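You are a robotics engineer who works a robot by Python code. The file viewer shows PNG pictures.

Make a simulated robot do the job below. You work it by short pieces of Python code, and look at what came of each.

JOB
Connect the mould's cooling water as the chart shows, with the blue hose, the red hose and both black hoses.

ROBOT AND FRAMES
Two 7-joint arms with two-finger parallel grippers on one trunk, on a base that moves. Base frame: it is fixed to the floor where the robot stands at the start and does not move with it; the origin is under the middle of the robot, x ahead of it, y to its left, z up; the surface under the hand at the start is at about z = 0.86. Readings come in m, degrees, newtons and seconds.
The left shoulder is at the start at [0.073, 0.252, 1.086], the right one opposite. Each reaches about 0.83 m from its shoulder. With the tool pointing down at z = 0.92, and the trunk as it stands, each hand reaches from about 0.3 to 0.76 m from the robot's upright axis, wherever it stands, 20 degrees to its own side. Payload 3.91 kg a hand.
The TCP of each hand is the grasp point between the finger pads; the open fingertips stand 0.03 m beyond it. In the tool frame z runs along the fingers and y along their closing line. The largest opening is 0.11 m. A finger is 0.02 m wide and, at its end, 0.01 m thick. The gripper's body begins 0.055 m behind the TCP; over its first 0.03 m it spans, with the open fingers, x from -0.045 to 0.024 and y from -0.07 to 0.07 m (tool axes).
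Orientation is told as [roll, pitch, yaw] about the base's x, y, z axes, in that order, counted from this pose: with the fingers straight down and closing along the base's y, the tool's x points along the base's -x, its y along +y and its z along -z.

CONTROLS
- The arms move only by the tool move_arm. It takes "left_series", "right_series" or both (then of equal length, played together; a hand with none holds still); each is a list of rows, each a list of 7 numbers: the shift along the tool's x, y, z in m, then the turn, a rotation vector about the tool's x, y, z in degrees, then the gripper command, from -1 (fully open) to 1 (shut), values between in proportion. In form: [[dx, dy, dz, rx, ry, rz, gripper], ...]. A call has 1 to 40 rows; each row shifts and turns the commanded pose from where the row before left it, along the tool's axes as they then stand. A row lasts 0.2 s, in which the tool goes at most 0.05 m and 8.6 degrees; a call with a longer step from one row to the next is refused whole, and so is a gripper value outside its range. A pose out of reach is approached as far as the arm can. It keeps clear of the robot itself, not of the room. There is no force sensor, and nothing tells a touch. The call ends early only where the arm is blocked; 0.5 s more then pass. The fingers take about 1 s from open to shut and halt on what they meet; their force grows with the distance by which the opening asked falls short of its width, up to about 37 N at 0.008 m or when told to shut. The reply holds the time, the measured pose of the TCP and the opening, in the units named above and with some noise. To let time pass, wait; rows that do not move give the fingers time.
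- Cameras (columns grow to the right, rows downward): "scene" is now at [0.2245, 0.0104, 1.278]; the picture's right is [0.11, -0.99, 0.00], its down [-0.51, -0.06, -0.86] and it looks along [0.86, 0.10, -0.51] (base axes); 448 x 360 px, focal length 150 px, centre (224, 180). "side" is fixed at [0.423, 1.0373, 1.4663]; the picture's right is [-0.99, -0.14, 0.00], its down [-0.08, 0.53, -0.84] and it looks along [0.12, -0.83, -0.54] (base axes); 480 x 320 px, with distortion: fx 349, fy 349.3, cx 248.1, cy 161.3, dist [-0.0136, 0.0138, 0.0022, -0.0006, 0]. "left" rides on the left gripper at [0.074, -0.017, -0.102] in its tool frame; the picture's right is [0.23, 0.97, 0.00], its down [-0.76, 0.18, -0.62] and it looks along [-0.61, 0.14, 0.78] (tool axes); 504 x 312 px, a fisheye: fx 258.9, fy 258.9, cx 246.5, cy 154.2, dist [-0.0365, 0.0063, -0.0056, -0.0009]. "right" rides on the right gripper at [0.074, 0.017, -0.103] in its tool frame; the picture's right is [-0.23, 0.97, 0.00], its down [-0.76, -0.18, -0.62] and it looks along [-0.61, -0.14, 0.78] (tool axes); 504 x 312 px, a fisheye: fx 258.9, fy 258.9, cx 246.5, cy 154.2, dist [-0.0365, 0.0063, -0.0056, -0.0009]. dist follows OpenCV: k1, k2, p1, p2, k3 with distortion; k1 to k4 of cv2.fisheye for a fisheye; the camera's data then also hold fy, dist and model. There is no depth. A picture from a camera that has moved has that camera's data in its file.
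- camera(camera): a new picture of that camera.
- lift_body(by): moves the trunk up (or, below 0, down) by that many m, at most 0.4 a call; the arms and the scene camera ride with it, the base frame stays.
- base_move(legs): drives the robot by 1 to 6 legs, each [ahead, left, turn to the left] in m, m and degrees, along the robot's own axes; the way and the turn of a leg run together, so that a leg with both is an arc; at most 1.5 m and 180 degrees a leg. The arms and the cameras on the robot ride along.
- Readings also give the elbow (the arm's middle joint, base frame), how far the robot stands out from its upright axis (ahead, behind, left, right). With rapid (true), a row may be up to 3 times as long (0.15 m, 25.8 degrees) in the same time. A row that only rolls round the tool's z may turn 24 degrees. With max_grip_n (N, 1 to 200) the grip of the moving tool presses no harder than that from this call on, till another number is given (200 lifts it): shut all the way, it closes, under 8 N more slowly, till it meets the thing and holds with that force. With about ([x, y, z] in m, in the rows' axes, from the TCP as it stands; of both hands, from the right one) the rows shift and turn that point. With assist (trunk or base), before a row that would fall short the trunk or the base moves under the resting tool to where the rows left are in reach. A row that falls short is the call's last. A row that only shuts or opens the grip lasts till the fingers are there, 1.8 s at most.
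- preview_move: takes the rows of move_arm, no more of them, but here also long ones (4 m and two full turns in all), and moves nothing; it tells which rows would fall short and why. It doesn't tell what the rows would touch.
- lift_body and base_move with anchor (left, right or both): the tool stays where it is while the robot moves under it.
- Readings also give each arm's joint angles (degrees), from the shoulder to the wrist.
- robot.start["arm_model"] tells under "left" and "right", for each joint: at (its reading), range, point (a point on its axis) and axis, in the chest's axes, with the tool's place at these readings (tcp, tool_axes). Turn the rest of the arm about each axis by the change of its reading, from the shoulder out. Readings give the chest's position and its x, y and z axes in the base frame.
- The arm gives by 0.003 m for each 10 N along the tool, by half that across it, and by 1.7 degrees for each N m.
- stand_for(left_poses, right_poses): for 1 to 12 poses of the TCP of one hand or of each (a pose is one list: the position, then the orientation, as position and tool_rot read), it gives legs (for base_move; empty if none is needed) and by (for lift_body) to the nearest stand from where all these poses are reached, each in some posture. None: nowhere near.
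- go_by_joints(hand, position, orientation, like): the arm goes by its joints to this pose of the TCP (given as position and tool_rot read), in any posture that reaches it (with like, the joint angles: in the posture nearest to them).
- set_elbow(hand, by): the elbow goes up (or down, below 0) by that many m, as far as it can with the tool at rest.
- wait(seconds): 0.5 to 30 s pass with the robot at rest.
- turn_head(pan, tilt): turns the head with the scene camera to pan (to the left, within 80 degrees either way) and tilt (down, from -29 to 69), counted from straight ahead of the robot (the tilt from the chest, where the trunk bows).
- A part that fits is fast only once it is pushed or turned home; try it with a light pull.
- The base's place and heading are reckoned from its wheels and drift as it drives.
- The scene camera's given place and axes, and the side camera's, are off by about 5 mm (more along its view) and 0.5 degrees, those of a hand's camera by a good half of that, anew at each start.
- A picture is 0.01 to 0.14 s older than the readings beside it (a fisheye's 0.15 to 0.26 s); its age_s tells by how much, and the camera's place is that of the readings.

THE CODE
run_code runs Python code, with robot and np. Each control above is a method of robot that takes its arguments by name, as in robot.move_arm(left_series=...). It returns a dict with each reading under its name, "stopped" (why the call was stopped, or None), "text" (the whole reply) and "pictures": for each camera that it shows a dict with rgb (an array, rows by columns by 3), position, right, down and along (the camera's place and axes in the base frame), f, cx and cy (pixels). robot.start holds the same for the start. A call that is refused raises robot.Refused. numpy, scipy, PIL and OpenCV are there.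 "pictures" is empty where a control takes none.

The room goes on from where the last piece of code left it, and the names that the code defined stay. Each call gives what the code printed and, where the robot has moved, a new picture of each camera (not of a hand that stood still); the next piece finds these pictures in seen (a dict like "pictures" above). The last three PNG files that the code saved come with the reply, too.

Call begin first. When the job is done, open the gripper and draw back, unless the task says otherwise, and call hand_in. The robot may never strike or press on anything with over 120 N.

Request:
begin()

```text
The code runs in /workdir/runs/start0.
time: 0.0
left_position: [0.3532, 0.2485, 1.2021]
left_tool_rot: [0.0, 0.1, 0.0]
left_opening: 0.11
left_joint angles: [17.7, 135.1, 51.5, 110.5, 142.4, -97.5, 50.7]
left_elbow: [0.1498, 0.4722, 1.3265]
right_position: [0.3642, -0.0338, 1.1908]
right_tool_rot: [0.0, 0.0, 0.1]
right_opening: 0.1101
right_joint angles: [145.7, 14.2, -64.6, 97.5, -58.9, 115.2, -84.0]
right_elbow: [0.3634, -0.3071, 1.2366]
trunk travel left (down, up): [-0.35, 0.164]
robot x, y, heading: [0.0014, -0.0004, 0.0]
stands out: [0.443, 0.306, 0.549, 0.375]
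chest position: [0.0553, 0.0006, 1.0959]
chest axes: [[0.8595, 0.0, -0.5112], [0.0, 1.0, 0.0], [0.5112, 0.0, 0.8595]]
head pan, tilt: [6.4, 30.6]
at 0 s; pictures: scene, right, left, side
```

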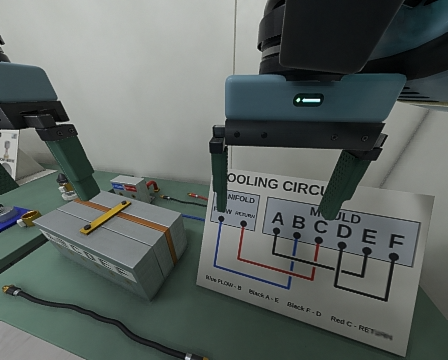

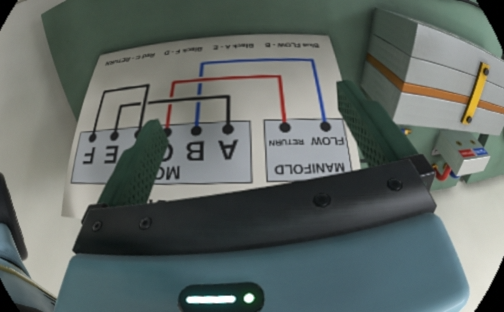

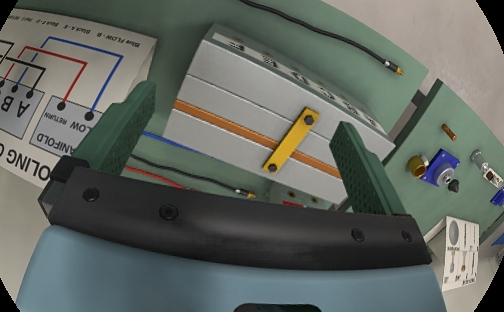

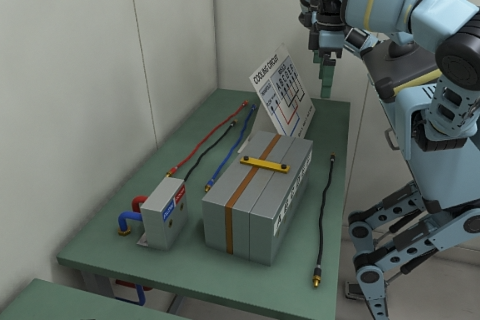

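```python
import numpy as np, cv2, os
from PIL import Image
print(os.getcwd())
print(robot.start.keys())
for k,v in robot.start.items():
    if k not in('pictures','text'): print(k, v)
def save(p,name,scale=3,crop=None):
    a=p['rgb'] if isinstance(p,dict) else p
    if crop: a=a[crop[1]:crop[3],crop[0]:crop[2]]
    a=cv2.resize(np.ascontiguousarray(a),None,fx=scale,fy=scale,interpolation=cv2.INTER_CUBIC)
    Image.fromarray(a).save(name)
P=robot.start['pictures']
for k,p in P.items(): print(k,{a:b for a,b in p.items() if a!='rgb'})
save(P['scene'],'a.png',3)
save(P['side'],'b.png',3)
save(P['right'],'c.png',3)
```

```text
/workdir/runs/start0
dict_keys(['stopped', 'text', 'time', 'left_position', 'left_tool_rot', 'left_opening', 'left_joint angles', 'left_elbow', 'right_position', 'right_tool_rot', 'right_opening', 'right_joint angles', 'right_elbow', 'trunk travel left (down, up)', 'robot x, y, heading', 'stands out', 'chest position', 'chest axes', 'head pan, tilt', 'pictures', 'arm_model'])
stopped None
time 0.0
left_position [0.3532, 0.2485, 1.2021]
left_tool_rot [0.0, 0.1, 0.0]
left_opening 0.11
left_joint angles [17.7, 135.1, 51.5, 110.5, 142.4, -97.5, 50.7]
left_elbow [0.1498, 0.4722, 1.3265]
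right_position [0.3642, -0.0338, 1.1908]
right_tool_rot [0.0, 0.0, 0.1]
right_opening 0.1101
right_joint angles [145.7, 14.2, -64.6, 97.5, -58.9, 115.2, -84.0]
right_elbow [0.3634, -0.3071, 1.2366]
trunk travel left (down, up) [-0.35, 0.164]
robot x, y, heading [0.0014, -0.0004, 0.0]
stands out [0.443, 0.306, 0.549, 0.375]
chest position [0.0553, 0.0006, 1.0959]
chest axes [[0.8595, 0.0, -0.5112], [0.0, 1.0, 0.0], [0.5112, 0.0, 0.8595]]
head pan, tilt [6.4, 30.6]
arm_model {'left': {'at': [17.74, 135.09, 51.52, 110.53, 142.42, -97.5, 50.72], 'range': [[-66.0, 170.0], [-23.0, 147.0], [-147.0, 147.0], [2.0, 144.0], [-164.0, 164.0], [-115.0, 115.0], [-172.0, 172.0]], 'point': [[0.02, 0.182, 0.0], [0.02, 0.252, 0.0], [-0.0015, 0.3225, 0.0673], [-0.0391, 0.4703, 0.246], [0.0058, 0.4089, 0.3151], [0.1046, 0.2487, 0.4057], [0.1328, 0.2487, 0.3585]], 'axis': [[0.0, -1.0, 0.0], [0.9525, 0.0, 0.3047], [0.2158, -0.706, -0.6745], [0.8795, 0.4407, -0.1799], [-0.473, 0.7668, -0.4339], [-0.6645, -0.6338, -0.3959], [-0.5119, 0.0001, 0.859]], 'slides': [False, False, False, False, False, False, False], 'tcp': [0.2019, 0.2487, 0.2425], 'tool_axes': [[-0.859, -0.0009, -0.5119], [-0.0007, 1.0, -0.0005], [0.5119, -0.0001, -0.859]]}, 'right': {'at': [145.69, 14.18, -64.57, 97.47, -58.91, 115.16, -84.02], 'range': [[-66.0, 170.0], [-23.0, 147.0], [-147.0, 147.0], [2.0, 144.0], [-164.0, 164.0], [-115.0, 115.0], [-172.0, 172.0]], 'point': [[0.02, -0.182, 0.0], [0.02, -0.252, 0.0], [0.0746, -0.2765, 0.08], [0.195, -0.3073, 0.2793], [0.1809, -0.2227, 0.3359], [0.1184, -0.0347, 0.4022], [0.1466, -0.0346, 0.3549]], 'axis': [[0.0, -1.0, 0.0], [0.826, 0.0, -0.5636], [0.5465, -0.245, 0.8008], [-0.8053, -0.4164, 0.4221], [-0.2991, 0.9, 0.3171], [-0.8542, -0.1044, -0.5093], [0.5121, 0.0004, -0.8589]], 'slides':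 [False, False, False, False, False, False, False], 'tcp': [0.2157, -0.0346, 0.239], 'tool_axes': [[-0.8589, -0.0003, -0.5121], [-0.0004, 1.0, 0.0002], [0.5121, 0.0004, -0.8589]]}}
scene {'position': array([0.2245, 0.0104, 1.278 ]), 'right': array([ 0.1114, -0.9938,  0.    ]), 'down': array([-0.5062, -0.0568, -0.8606]), 'along': array([ 0.8552,  0.0959, -0.5093]), 'f': 150.1, 'cx': 224.0, 'cy': 180.0, 'age_s': 0.105}
right {'position': array([ 0.2885, -0.0173,  1.2935]), 'right': array([ 2.274e-01,  9.738e-01, -3.000e-04]), 'down': array([ 0.7615, -0.1777,  0.6234]), 'along': array([ 0.607 , -0.1419, -0.782 ]), 'f': 258.9, 'cx': 246.5, 'cy': 154.2, 'fy': 258.9, 'dist': array([-0.0365,  0.0063, -0.0056, -0.0009]), 'model': 'fisheye', 'age_s': 0.237}
left {'position': array([0.2793, 0.2325, 1.3035]), 'right': array([-0.2289,  0.9734, -0.001 ]), 'down': array([0.761 , 0.1796, 0.6235]), 'along': array([ 0.6071,  0.1419, -0.7818]), 'f': 258.9, 'cx': 246.5, 'cy': 154.2, 'fy': 258.9, 'dist': array([-0.0365,  0.0063, -0.0056, -0.0009]), 'model': 'fisheye', 'age_s': 0.178}
side {'position': array([0.423 , 1.0373, 1.4663]), 'right': array([-0.9902, -0.1395,  0.    ]), 'down': array([-0.0753,  0.5349, -0.8416]), 'along': array([ 0.1174, -0.8333, -0.5401]), 'f': 349.0, 'cx': 248.1, 'cy': 161.3, 'fy': 349.3, 'dist': array([-0.0136,  0.0138,  0.0022, -0.0006,  0.    ]), 'model': 'radial', 'age_s': 0.087}
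at 0 s; pictures: a.png, b.png, c.png
```

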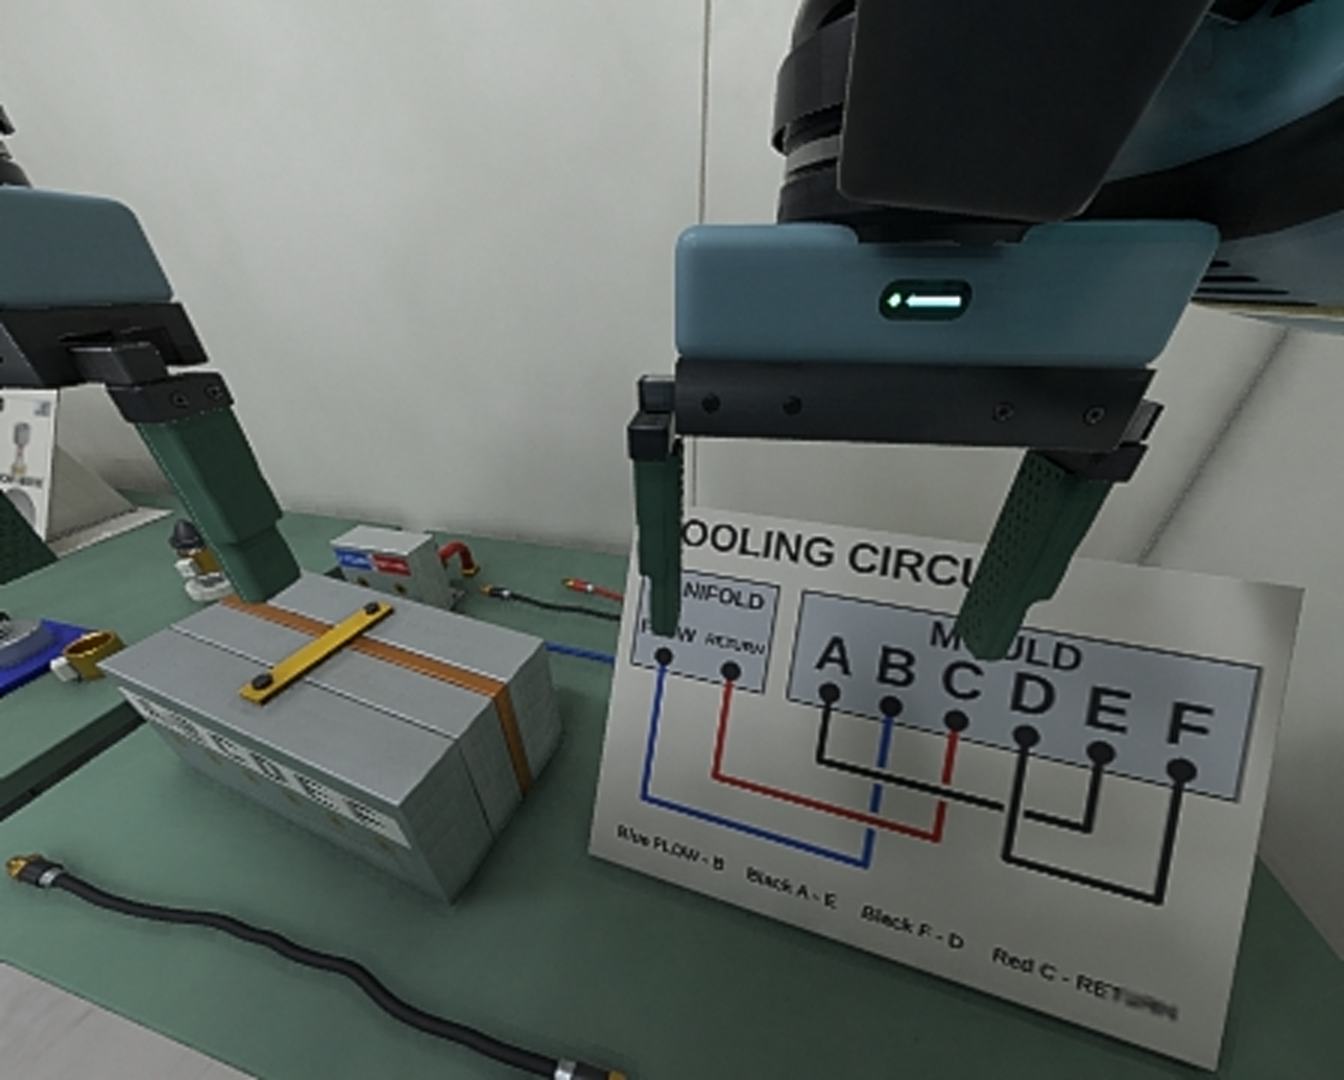

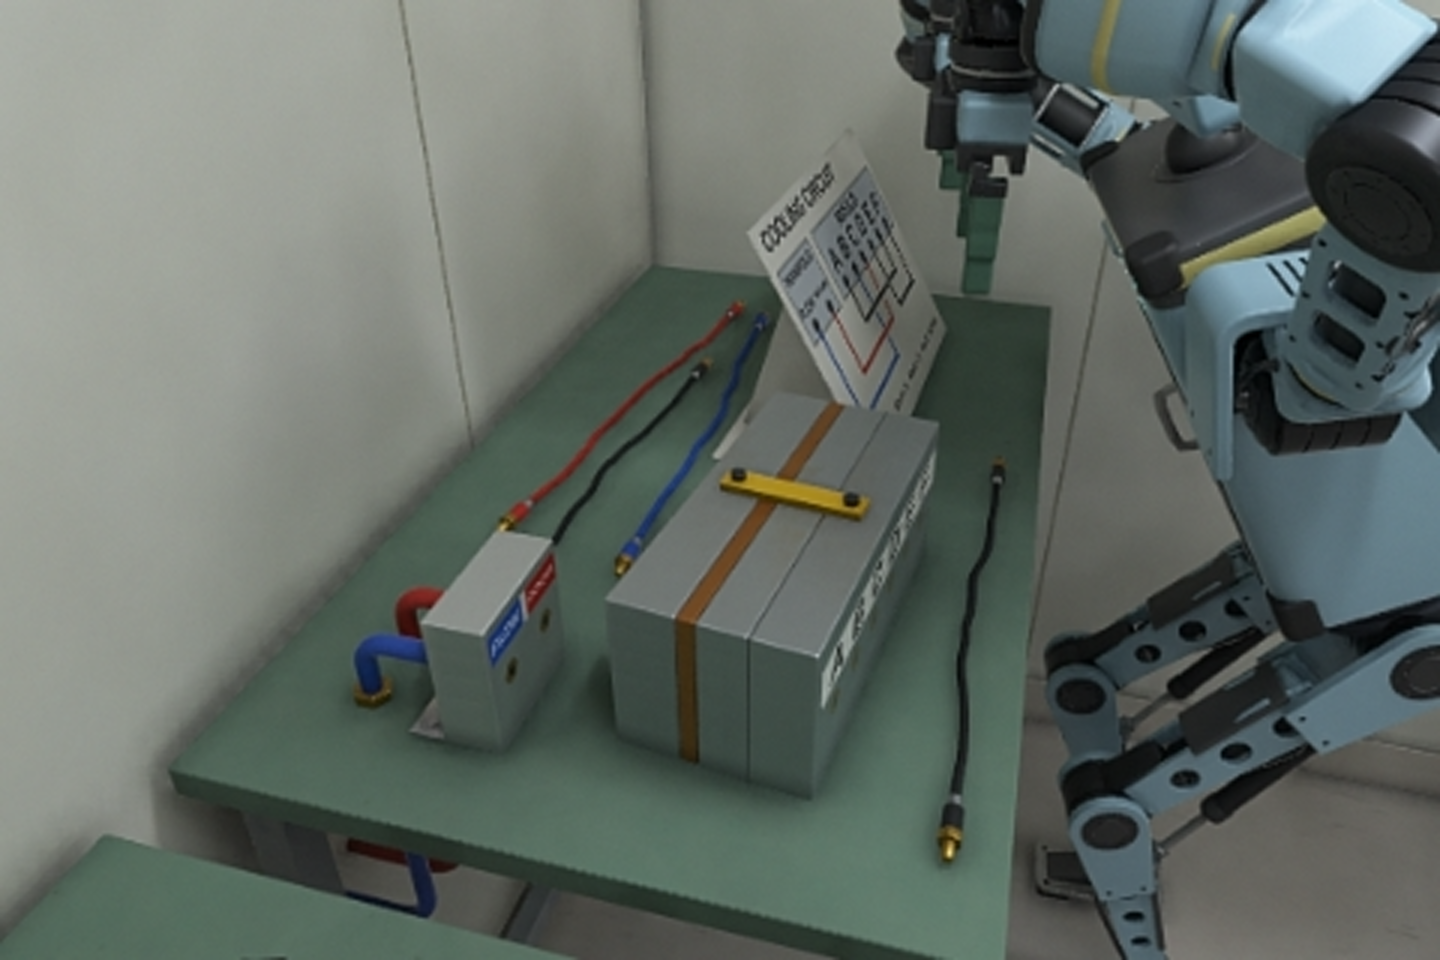

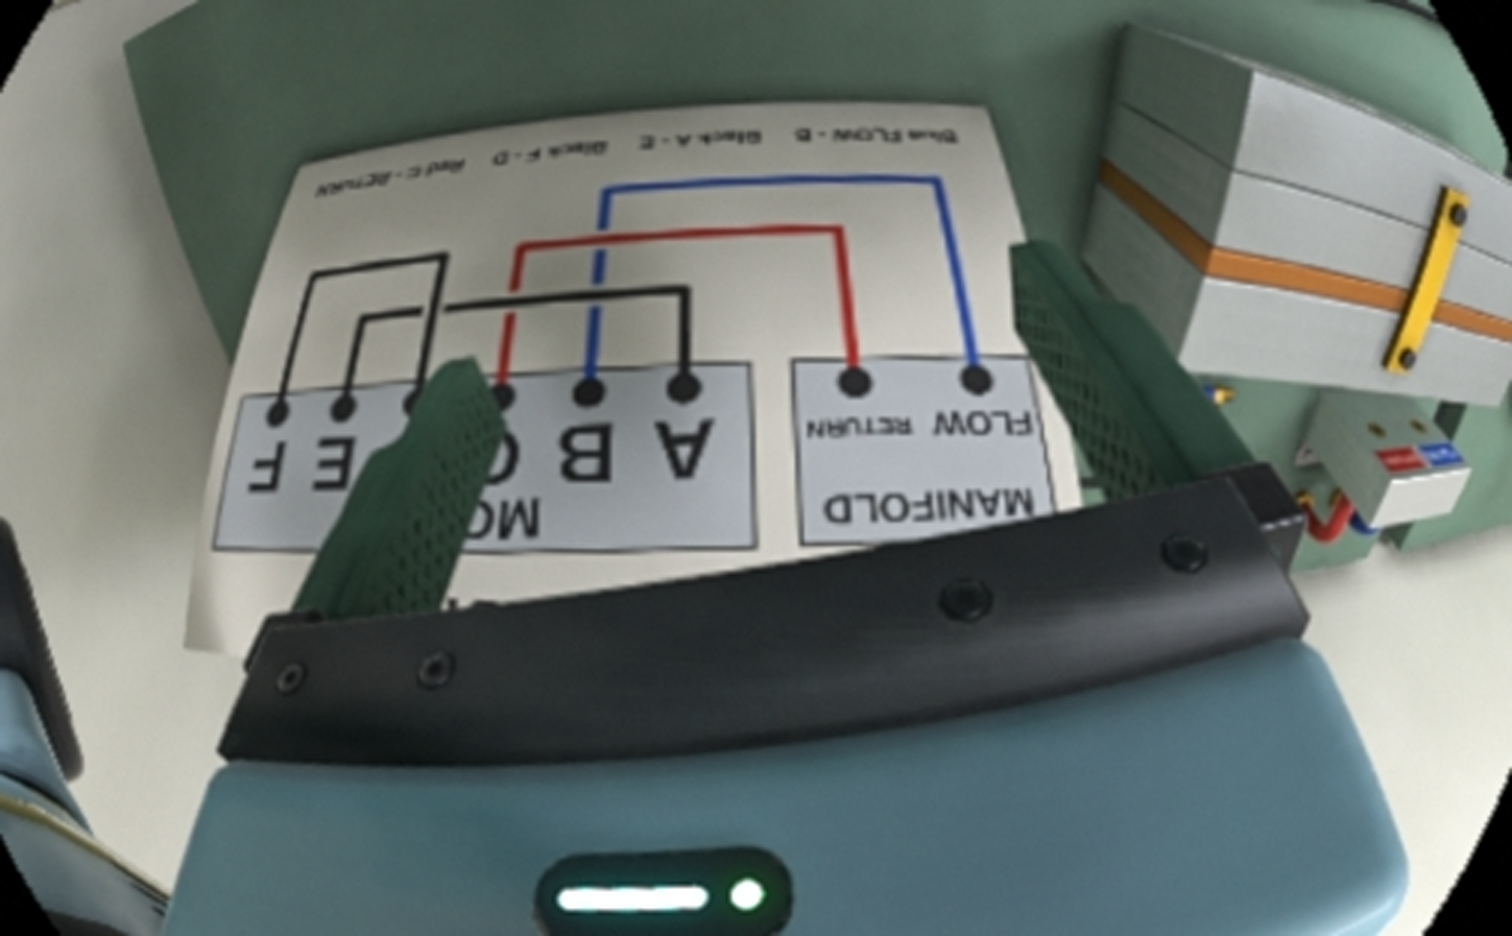

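```python
from scipy.spatial.transform import Rotation as Rot
import json
def ray(p,u,v):
    f=p['f']; fy=p.get('fy',f)
    m=p.get('model')
    if m=='fisheye':
        K=np.array([[f,0,p['cx']],[0,fy,p['cy']],[0,0,1.]])
        xd=(u-p['cx'])/f; yd=(v-p['cy'])/fy
        td=np.hypot(xd,yd); t=td; k=p['dist']
        for i in range(20):
            g=t*(1+k[0]*t**2+k[1]*t**4+k[2]*t**6+k[3]*t**8)-td
            dg=1+3*k[0]*t**2+5*k[1]*t**4+7*k[2]*t**6+9*k[3]*t**8
            t-=g/dg
        s=np.sin(t)/max(td,1e-9)
        d=np.array([xd*s,yd*s,np.cos(t)])
    elif m=='radial':
        K=np.array([[f,0,p['cx']],[0,fy,p['cy']],[0,0,1.]])
        x=cv2.undistortPoints(np.array([[[u,v]]],float),K,np.array(p['dist']))[0,0]
        d=np.array([x[0],x[1],1.])
    else:
        d=np.array([(u-p['cx'])/f,(v-p['cy'])/fy,1.])
    w=d[0]*np.array(p['right'])+d[1]*np.array(p['down'])+d[2]*np.array(p['along'])
    return np.array(p['position'],float),w/np.linalg.norm(w)
def proj(p,X):
    X=np.array(X,float)-p['position']
    c=np.array([X@p['right'],X@p['down'],X@p['along']])
    f=p['f']; fy=p.get('fy',f); m=p.get('model')
    if m=='fisheye':
        r=np.hypot(c[0],c[1]); t=np.arctan2(r,c[2]); k=p['dist']
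        td=t*(1+k[0]*t**2+k[1]*t**4+k[2]*t**6+k[3]*t**8)
        return np.array([p['cx']+f*td*c[0]/max(r,1e-12),p['cy']+fy*td*c[1]/max(r,1e-12)])
    x,y=c[0]/c[2],c[1]/c[2]
    if m=='radial':
        k1,k2,p1,p2,k3=p['dist']; r2=x*x+y*y; g=1+k1*r2+k2*r2*r2+k3*r2**3
        x,y=x*g+2*p1*x*y+p2*(r2+2*x*x), y*g+p1*(r2+2*y*y)+2*p2*x*y
    return np.array([p['cx']+f*x,p['cy']+fy*y])
def tri(obs):
    A=np.zeros((3,3));b=np.zeros(3);R=[]
    for p,u,v in obs:
        o,d=ray(p,u,v); M=np.eye(3)-np.outer(d,d); A+=M;b+=M@o;R.append((o,M))
    X=np.linalg.solve(A,b)
    return X,[round(float(np.linalg.norm(M@(X-o))),4) for o,M in R]
def onz(p,u,v,z):
    o,d=ray(p,u,v); return o+d*(z-o[2])/d[2]
def onplane(p,u,v,q,n):
    o,d=ray(p,u,v); return o+d*((np.array(q)-o)@n)/(d@n)
np.set_printoptions(precision=4,suppress=True,linewidth=150)
def s3(u,v,s=3): return ((u+.5)/s-.5,(v+.5)/s-.5)
S=P['scene'];D=P['side'];Rr=P['right'];L=P['left']
pts={'mould top front-left':((100,665),(822,655)),'mould top front-right':((400,806),(938,423)),'mould top back right':((545,643),(775,392)),'mould bot fr':((455,903),None),
'bolt front':((261,681),(852,498)),'bolt back':((372,608),(738,474)),'blk1 left tip':((10,865),(948,858)),'blk1 right collar':((568,1072),(997,480)),
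'manif top FL':((332,541),(485,636)),'manif top FR':((408,555),(551,540)),'red tip':((565,583),(503,528)),'chart TL':((640,507),(748,231)),'chart TR':((1303,588),(848,130)),'chart BR':((1217,1068),(947,328))}
for k,(a,b) in pts.items():
    if b: print(k,*tri([(S,*s3(*a)),(D,*s3(*b))]))
save(P['left'],'a.png',3)
```

```text
mould top front-left [0.4429 0.5154 0.9982] [0.0028, 0.0028]
mould top front-right [0.3623 0.1924 0.9998] [0.0034, 0.0034]
mould top back right [0.5143 0.1561 0.9982] [0.006, 0.006]
bolt front [0.4323 0.3482 1.013 ] [0.0038, 0.0038]
bolt back [0.5256 0.3262 1.0119] [0.0047, 0.0047]
blk1 left tip [0.347  0.561  0.8683] [0.0039, 0.0039]
blk1 right collar [0.288  0.0789 0.8749] [0.0021, 0.0021]
manif top FL [0.6798 0.509  0.98  ] [0.0025, 0.0025]
manif top FR [0.6656 0.3929 0.9786] [0.0053, 0.0053]
red tip [0.7723 0.2381 0.8716] [0.0058, 0.0058]
chart TL [0.5527 0.0719 1.1223] [0.0083, 0.0083]
chart TR [ 0.4825 -0.339   1.1219] [0.0047, 0.0047]
chart BR [ 0.3321 -0.3012  0.8762] [0.0023, 0.0023]
at 0 s; pictures: a.png
```

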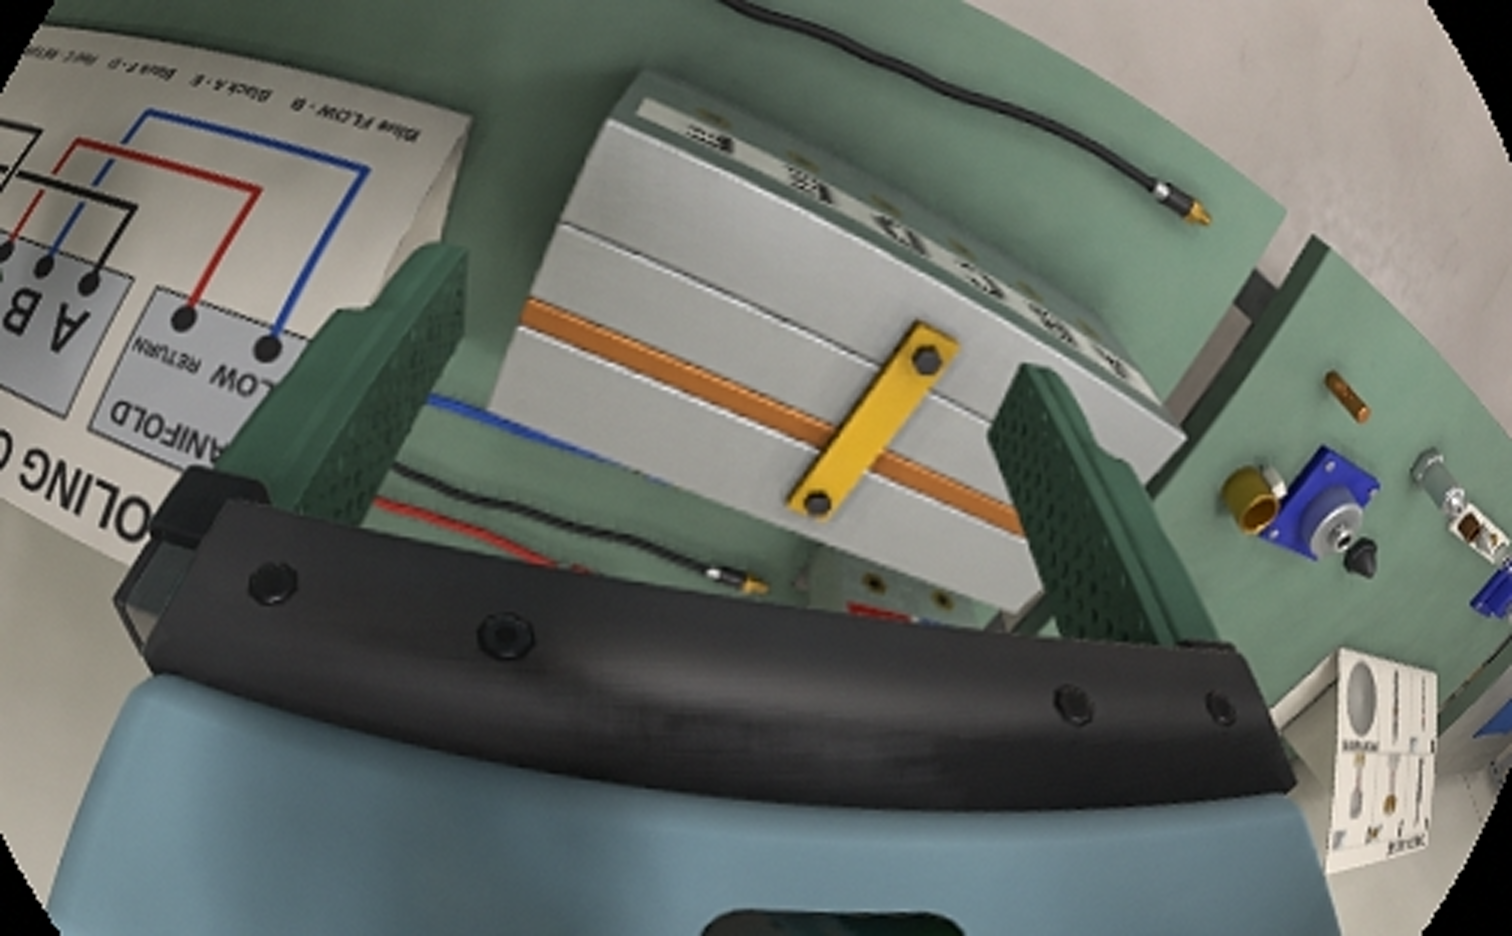

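```python
def projN(p,X):
    X=np.asarray(X,float)-p['position']
    c0,c1,c2=X@p['right'],X@p['down'],X@p['along']
    f=p['f']; fy=p.get('fy',f); m=p.get('model')
    if m=='fisheye':
        r=np.maximum(np.hypot(c0,c1),1e-12); t=np.arctan2(r,c2); k=p['dist']
        td=t*(1+k[0]*t**2+k[1]*t**4+k[2]*t**6+k[3]*t**8)
        td=np.where(t>1.35,99,td)
        return p['cx']+f*td*c0/r,p['cy']+fy*td*c1/r
    c2=np.where(c2<1e-3,1e-6,c2)
    x,y=c0/c2,c1/c2
    if m=='radial':
        k1,k2,p1,p2,k3=p['dist']; r2=x*x+y*y; g=1+k1*r2+k2*r2*r2+k3*r2**3
        x,y=x*g+2*p1*x*y+p2*(r2+2*x*x), y*g+p1*(r2+2*y*y)+2*p2*x*y
    return p['cx']+f*x,p['cy']+fy*y
def ortho(p,o,ex,ey,ar,br,res,grid=0.05,name=None):
    # picture x along ex (a), picture y (down) along ey (b)
    a=np.arange(ar[0],ar[1],res); b=np.arange(br[0],br[1],res)
    A,B=np.meshgrid(a,b)
    X=np.array(o)+A[...,None]*np.array(ex)+B[...,None]*np.array(ey)
    u,v=projN(p,X)
    im=cv2.remap(np.ascontiguousarray(p['rgb']),np.clip(u,-99,9999).astype(np.float32),np.clip(v,-99,9999).astype(np.float32),cv2.INTER_CUBIC)
    if grid:
        ov=im.copy()
        for g in np.arange(np.ceil(ar[0]/grid),ar[1]/grid):
            x=int(round((g*grid-ar[0])/res)); cv2.line(ov,(x,0),(x,im.shape[0]),(255,255,0),1)
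        for g in np.arange(np.ceil(br[0]/grid),br[1]/grid):
            y=int(round((g*grid-br[0])/res)); cv2.line(ov,(0,y),(im.shape[1],y),(255,255,0),1)
        im=cv2.addWeighted(im,0.75,ov,0.25,0)
        sa=np.sign(np.array(ex)[np.argmax(np.abs(ex))]) if max(np.abs(ex))==1 else 1
        sb=np.sign(np.array(ey)[np.argmax(np.abs(ey))]) if max(np.abs(ey))==1 else 1
        for g in np.arange(np.ceil(ar[0]/grid),ar[1]/grid):
            x=int(round((g*grid-ar[0])/res)); cv2.putText(im,'%.3g'%(sa*g*grid+0),(x+2,12),0,0.4,(255,255,0),1)
        for g in np.arange(np.ceil(br[0]/grid),br[1]/grid):
            y=int(round((g*grid-br[0])/res)); cv2.putText(im,'%.3g'%(sb*g*grid+0),(2,y-2),0,0.4,(255,255,0),1)
    if name: Image.fromarray(im).save(name)
    return im
def top(p,z,xr,yr,res,grid=0.05,name=None):
    return ortho(p,[0,0,z],[0,-1,0],[-1,0,0],(-yr[1],-yr[0]),(-xr[1],-xr[0]),res,grid,name)
top(D,0.868,(0.15,1.05),(-0.7,0.8),0.001,0.1,'a.png');
top(S,0.868,(0.15,1.05),(-0.7,0.8),0.001,0.1,'b.png');
for k,q in {'red R':(742,303),'red L':(503,528),'blk2 R':(712,360),'blue R':(768,313),'blue L':(618,575),'blk1 R':(1000,458),'blk1 L':(948,860)}.items(): print(k,onz(D,*s3(*q),0.869))
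for k,q in {'tab BL':(170,765),'tab BR':(655,266),'tab FR':(1050,308),'tab F':(1005,955),'mould FL':(812,797),'mould BL':(615,737),'man FL':(502,752),'man FR':(563,665),'man BL':(443,740)}.items(): print(k,onz(D,*s3(*q),0.86))
print(robot.camera.__doc__)
```

```text
red R [ 0.6256 -0.3671  0.869 ]
red L [0.78   0.2275 0.869 ]
blk2 R [ 0.6375 -0.1754  0.869 ]
blue R [ 0.5839 -0.3365  0.869 ]
blue L [0.6486 0.2859 0.869 ]
blk1 R [0.2826 0.022  0.869 ]
blk1 L [0.351  0.5623 0.869 ]
tab BL [0.932  0.5506 0.86  ]
tab BR [ 0.7873 -0.5174  0.86  ]
tab FR [ 0.1808 -0.4342  0.86  ]
tab F [0.3157 0.6223 0.86  ]
mould FL [0.4474 0.5135 0.86  ]
mould BL [0.6047 0.4759 0.86  ]
man FL [0.6868 0.5031 0.86  ]
man FR [0.6681 0.4022 0.86  ]
man BL [0.7364 0.4976 0.86  ]
None
at 0 s; pictures: a.png, b.png
```

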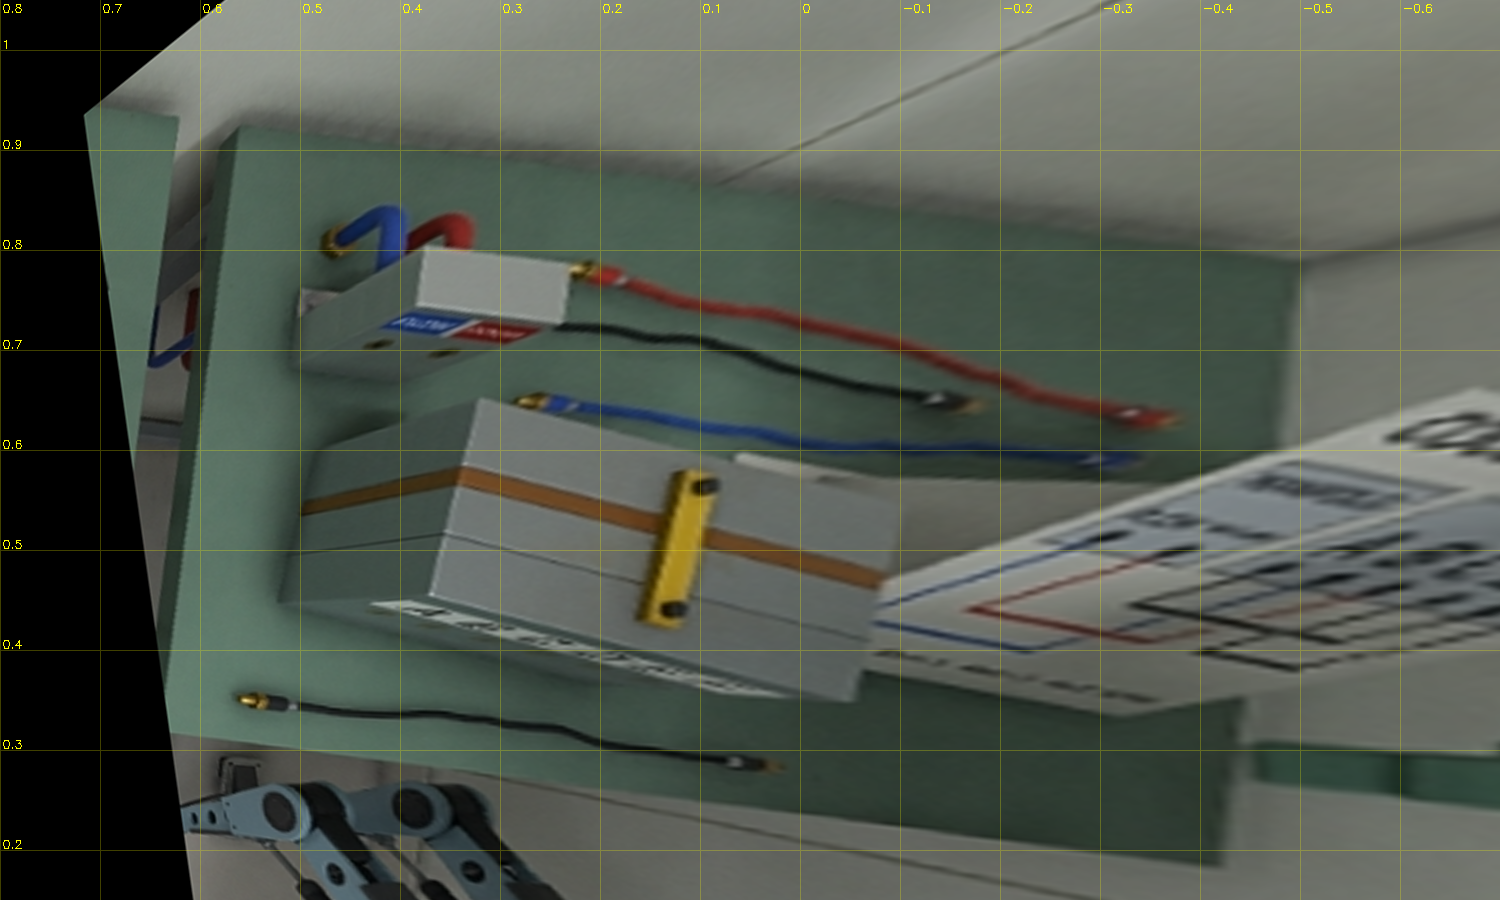

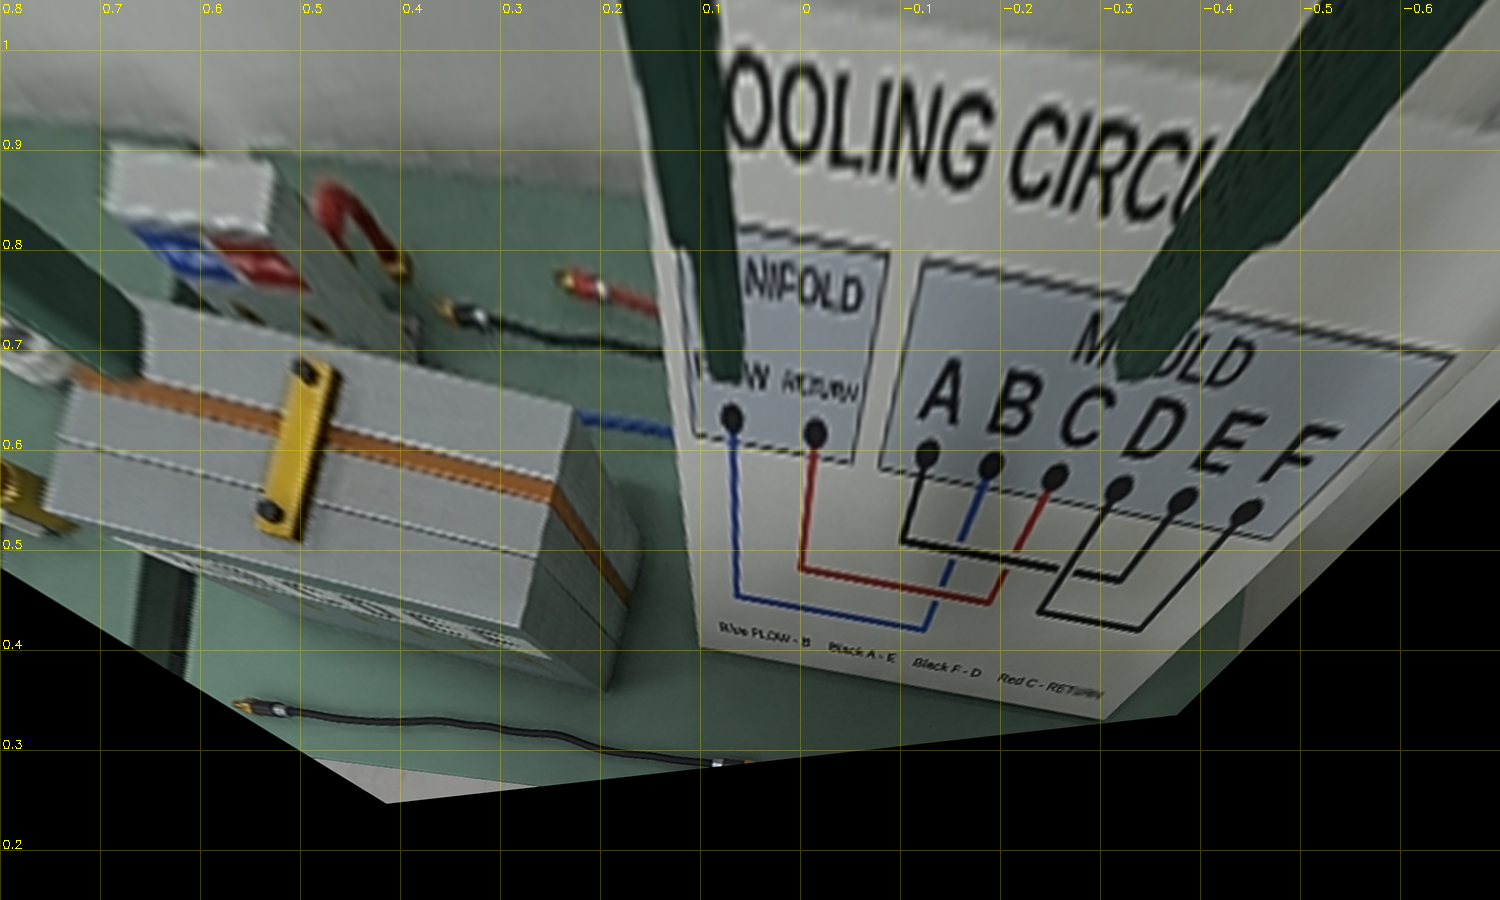

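```python
R0=np.diag([-1.,1,-1])
def rpy2R(r): return Rot.from_euler('xyz',r,degrees=True).as_matrix()@R0
def R2rpy(R): return Rot.from_matrix(R@R0).as_euler('xyz',degrees=True)
def ori(yaw,tilt=0,roll=0): # yaw: heading of tool -x ; tilt>0: fingers lean toward that heading
    return rpy2R([roll,-tilt,yaw])
ST={'r':robot.start}
CMD={h:[np.array(robot.start[h+'_position']),rpy2R(robot.start[h+'_tool_rot'])] for h in('left','right')}
GR={'left':-1.,'right':-1.}
def meas(h,r=None):
    r=r or ST['r']; return np.array(r[h+'_position']),rpy2R(r[h+'_tool_rot'])
def sync(h=None):
    for k in ([h] if h else ['left','right']): CMD[k]=list(meas(k))
def g_of(w): return float(np.clip(1-2*w/0.11,-1,1))
def rows_to(p0,Ra,p1,Rb,g,v=0.03,w=6.,n=None):
    rv=Rot.from_matrix(Ra.T@Rb).as_rotvec()
    if n is None: n=max(1,int(np.ceil(max(np.linalg.norm(p1-p0)/v,np.degrees(np.linalg.norm(rv))/w)-1e-9)))
    rows=[];R=Ra.copy();dR=Rot.from_rotvec(rv/n).as_matrix()
    for i in range(n):
        rows.append([*map(float,R.T@((p1-p0)/n)),*map(float,np.degrees(rv/n)),float(g)]); R=R@dR
    return rows
def plan(h,wps,g=None,v=0.03,w=6.):
    p,R=CMD[h]; rows=[]; g=GR[h] if g is None else g
    for q,Q in wps:
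        q=p if q is None else np.array(q,float); Q=R if Q is None else Q
        rows+=rows_to(p,R,q,Q,g,v,w); p,R=q,Q
    return rows,p,R
def rep(h,r=None):
    r=r or ST['r']; p,R=meas(h,r)
    e=p-CMD[h][0]; a=np.degrees(Rot.from_matrix(R@CMD[h][1].T).as_rotvec())
    print(h,'t',r['time'],'p',p,'rpy',r[h+'_tool_rot'],'open',r[h+'_opening'],'err mm',np.round(e*1000,1),'deg',np.round(a,1),'J',r[h+'_joint angles'],'elb',r[h+'_elbow'],'STOP' if r['stopped'] else '',r['stopped'] or '')
def go(h,wps,g=None,v=0.03,w=6.,quiet=False,**kw):
    rows,p,R=plan(h,wps,g,v,w)
    if g is not None: GR[h]=g
    for i in range(0,len(rows),40):
        r=robot.move_arm(**{h+'_series':rows[i:i+40]},**kw); ST['r']=r
        if r['stopped']:
            print('STOPPED',r['text']); sync(h); return r
    CMD[h]=[p,R]
    if not quiet: rep(h)
    return r
def grip(h,wd,**kw):
    g=1. if wd<=0 else g_of(wd); GR[h]=g
    r=robot.move_arm(**{h+'_series':[[0,0,0,0,0,0,g]]*2},**kw); ST['r']=r; rep(h); return r
def prev(h,wps):
    p,R=CMD[h]; rows=[]
    for q,Q in wps:
        q=p if q is None else np.array(q,float); Q=R if Q is None else Q
        rows+=rows_to(p,R,q,Q,GR[h],0.2,30); p,R=q,Q
    r=robot.preview_move(**{h+'_series':rows}); print(len(rows),'rows:',r['text']); return r
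def cam(c):
    r=robot.camera(camera=c); return r['pictures'][c]
r=prev('left',[([0.30,0.38,1.05],ori(-14,30))])
print(r.keys())
r=prev('left',[([0.30,0.38,1.05],ori(-14,50))])
r=prev('left',[([0.345,0.53,1.05],ori(82,0)),([0.345,0.53,0.893],None)])
r=prev('left',[([0.77,0.2,1.1],ori(76,0)),([0.77,0.2,0.893],None)])
r=prev('left',[([0.64,0.45,1.1],ori(-9,0)),([0.64,0.45,0.94],None)])
r=robot.camera(camera='scene'); print(r['text'], r.keys())
```

```text
2 rows: left hand would fall short: row 2 (row 2: joint 4 at its end (1 is at the shoulder); short by 0.035 m and 6.0 degrees; the last pose is in reach with the trunk moved by -0.05 m; with assist the robot looks for a place from which the rows are in reach)
dict_keys(['stopped', 'text', 'left hand would fall short', 'pictures'])
2 rows: left hand would fall short: row 2 (row 2: joint 4 at its end (1 is at the shoulder); short by 0.079 m and 20.0 degrees; the last pose is in reach with the trunk moved by -0.15 m; with assist the robot looks for a place from which the rows are in reach)
4 rows: every row is in reach
5 rows: left hand would fall short: row 2, 3, 4, 5 (row 2: joint 2 at its end (1 is at the shoulder); short by 0.083 m and 14.0 degrees; no clear posture reaches the last pose from here; it does with the base 0.1 m ahead and 0.0 to the left and the trunk moved by -0.15; with assist the robot looks for a place from which the rows are in reach)
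3 rows: every row is in reach
taken dict_keys(['stopped', 'text', 'taken', 'pictures'])
at 0 s; pictures: scene, side
```

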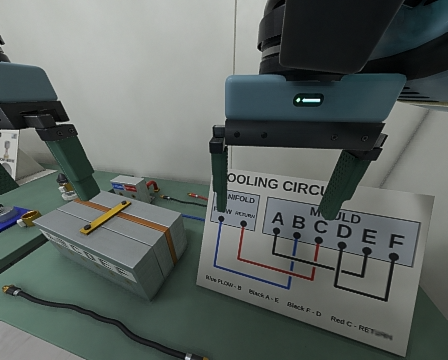

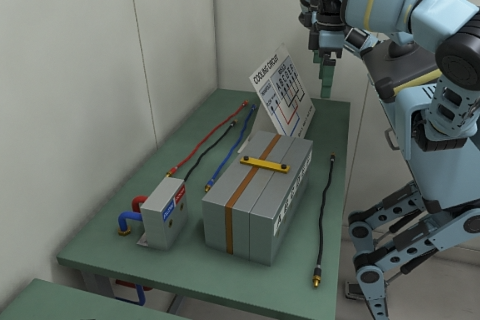

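```python
for p,t in [([0.30,0.40,0.97],15),([0.30,0.40,0.97],25),([0.32,0.45,0.97],25),([0.35,0.45,0.96],30),([0.33,0.24,0.95],0),([0.33,0.24,0.95],15),([0.33,0.24,0.95],30)]:
    print(p,t); prev('left',[([p[0],p[1],1.1],ori(-14,0)),(p,ori(-14,t))])
print(robot.turn_head(pan=50,tilt=45)['text'])
```

```text
[0.3, 0.4, 0.97] 15
2 rows: left hand would fall short: row 2 (row 2: joint 4 at its end (1 is at the shoulder); short by 0.012 m and 1.0 degrees; the last pose is in reach with the trunk moved by -0.05 m; with assist the robot looks for a place from which the rows are in reach)
[0.3, 0.4, 0.97] 25
2 rows: left hand would fall short: row 2 (row 2: joint 4, 6 at its end (1 is at the shoulder); short by 0.038 m and 7.0 degrees; the last pose is in reach with the trunk moved by -0.1 m; with assist the robot looks for a place from which the rows are in reach)
[0.32, 0.45, 0.97] 25
3 rows: every row is in reach
[0.35, 0.45, 0.96] 30
3 rows: every row is in reach
[0.33, 0.24, 0.95] 0
2 rows: every row is in reach
[0.33, 0.24, 0.95] 15
2 rows: left hand would fall short: row 2 (row 2: joint 4 at its end (1 is at the shoulder); short by 0.061 m and 6.0 degrees; the last pose is in reach with the trunk moved by -0.15 m; with assist the robot looks for a place from which the rows are in reach)
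[0.33, 0.24, 0.95] 30
2 rows: left hand would fall short: row 2 (row 2: joint 4 at its end (1 is at the shoulder); short by 0.088 m and 17.0 degrees; the last pose is in reach with the trunk moved by 0.15 m; with assist the robot looks for a place from which the rows are in reach)
time: 1.1
left_position: [0.3532, 0.2485, 1.2021]
left_tool_rot: [0.0, 0.1, 0.0]
left_opening: 0.11
left_joint angles: [17.7, 135.1, 51.5, 110.5, 142.4, -97.5, 50.7]
left_elbow: [0.1498, 0.4722, 1.3265]
right_position: [0.3642, -0.0338, 1.1908]
right_tool_rot: [0.0, 0.0, 0.1]
right_opening: 0.1101
right_joint angles: [145.7, 14.2, -64.6, 97.5, -58.9, 115.2, -84.0]
right_elbow: [0.3634, -0.3071, 1.2366]
trunk travel left (down, up): [-0.35, 0.164]
robot x, y, heading: [0.0014, -0.0004, 0.0]
stands out: [0.443, 0.306, 0.549, 0.375]
chest position: [0.0553, 0.0006, 1.0959]
chest axes: [[0.8595, 0.0, -0.5112], [0.0, 1.0, 0.0], [0.5112, 0.0, 0.8595]]
head pan, tilt: [18.0, 34.5]
cut short: leg 1
at 1 s; pictures: scene, side
```

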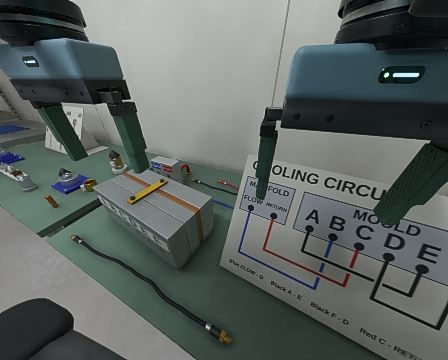

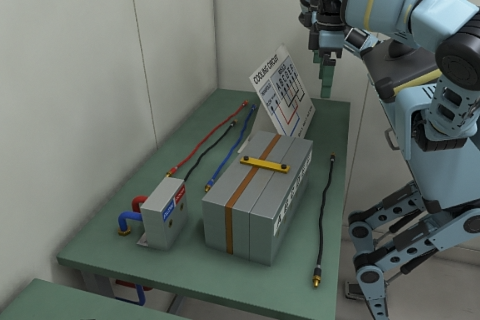

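```python
r=robot.base_move(legs=[[-0.06,0.18,0]]); ST['r']=r; print(r['text']); sync()
```

```text
time: 3.5
left_position: [0.2952, 0.4256, 1.2023]
left_tool_rot: [0.0, 0.1, 0.0]
left_opening: 0.11
left_joint angles: [17.7, 135.1, 51.5, 110.5, 142.4, -97.5, 50.7]
left_elbow: [0.0901, 0.6485, 1.3267]
right_position: [0.3051, 0.1416, 1.1913]
right_tool_rot: [0.1, 0.0, 0.1]
right_opening: 0.1101
right_joint angles: [145.7, 14.2, -64.6, 97.5, -58.9, 115.2, -84.0]
right_elbow: [0.3076, -0.1275, 1.2354]
trunk travel left (down, up): [-0.35, 0.164]
robot x, y, heading: [-0.0594, 0.1787, 0.0]
stands out: [0.444, 0.306, 0.549, 0.376]
chest position: [-0.0036, 0.177, 1.0963]
chest axes: [[0.8594, 0.0006, -0.5113], [-0.0004, 1.0, 0.0006], [0.5113, -0.0004, 0.8594]]
head pan, tilt: [18.0, 34.5]
at 4 s; pictures: scene, right, left, side
```

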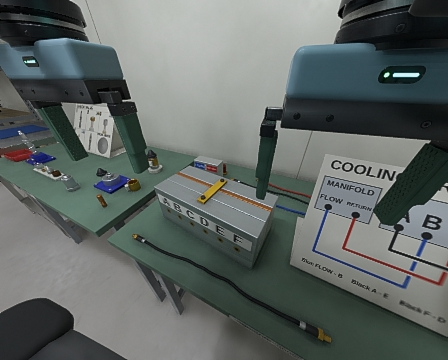

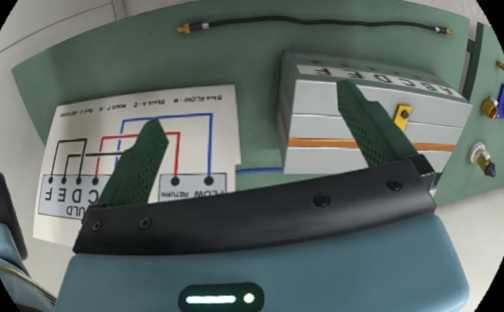

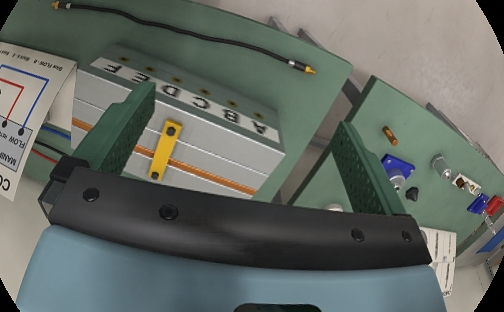

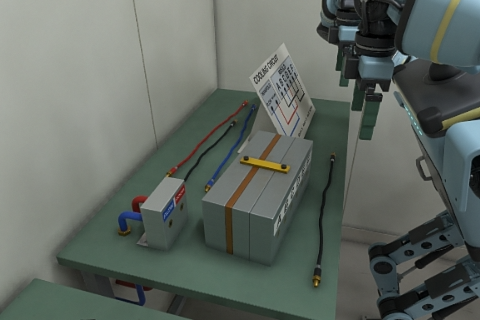

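```python
VIEWS={'l0':seen['left'],'r0':seen['right'],'s0':seen['scene'],'d0':seen['side']}
prev('right',[([0.28,-0.08,1.19],ori(0,0))])
prev('left',[([0.30,0.44,1.1],ori(-14,0)),([0.31,0.44,0.96],ori(-14,20))])
go('right',[([0.28,-0.08,1.19],ori(0,0))])
go('left',[([0.30,0.44,1.1],ori(-14,0)),([0.31,0.44,0.96],ori(-14,20))])
print(robot.turn_head(pan=25,tilt=40)['head pan, tilt'])
VIEWS['l1']=cam('left'); save(VIEWS['l1'],'a.png',3)
```

```text
2 rows: right hand would fall short: row 1, 2 (row 1: the arm would meet the robot's body; short by 0.102 m and 0.0 degrees; another posture of the arm reaches the last pose; with assist the robot looks for a place from which the rows are in reach)
2 rows: left hand would fall short: row 2 (row 2: joint 4 at its end (1 is at the shoulder); short by 0.024 m and 4.0 degrees; the last pose is in reach with the trunk moved by -0.1 m; with assist the robot looks for a place from which the rows are in reach)
right t 4.0 p [0.3033 0.1317 1.1908] rpy [0.0, 0.0, 0.2] open 0.1101 err mm [ 23.3 211.7   0.8] deg [0.  0.  0.2] J [146.7, 16.2, -65.8, 98.7, -57.7, 114.3, -84.9] elb [0.3011, -0.1405, 1.2354]  
left t 6.2 p [0.3068 0.4403 0.9862] rpy [0.1, -15.8, -14.2] open 0.11 err mm [-3.2  0.3 26.2] deg [ 1.1  4.1 -0.2] J [5.9, 117.8, 38.3, 143.8, 99.9, -66.6, 55.9] elb [0.1077, 0.7161, 1.2317]  
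[18.0, 34.5]
at 7 s; pictures: scene, right, left, side, a.png
```

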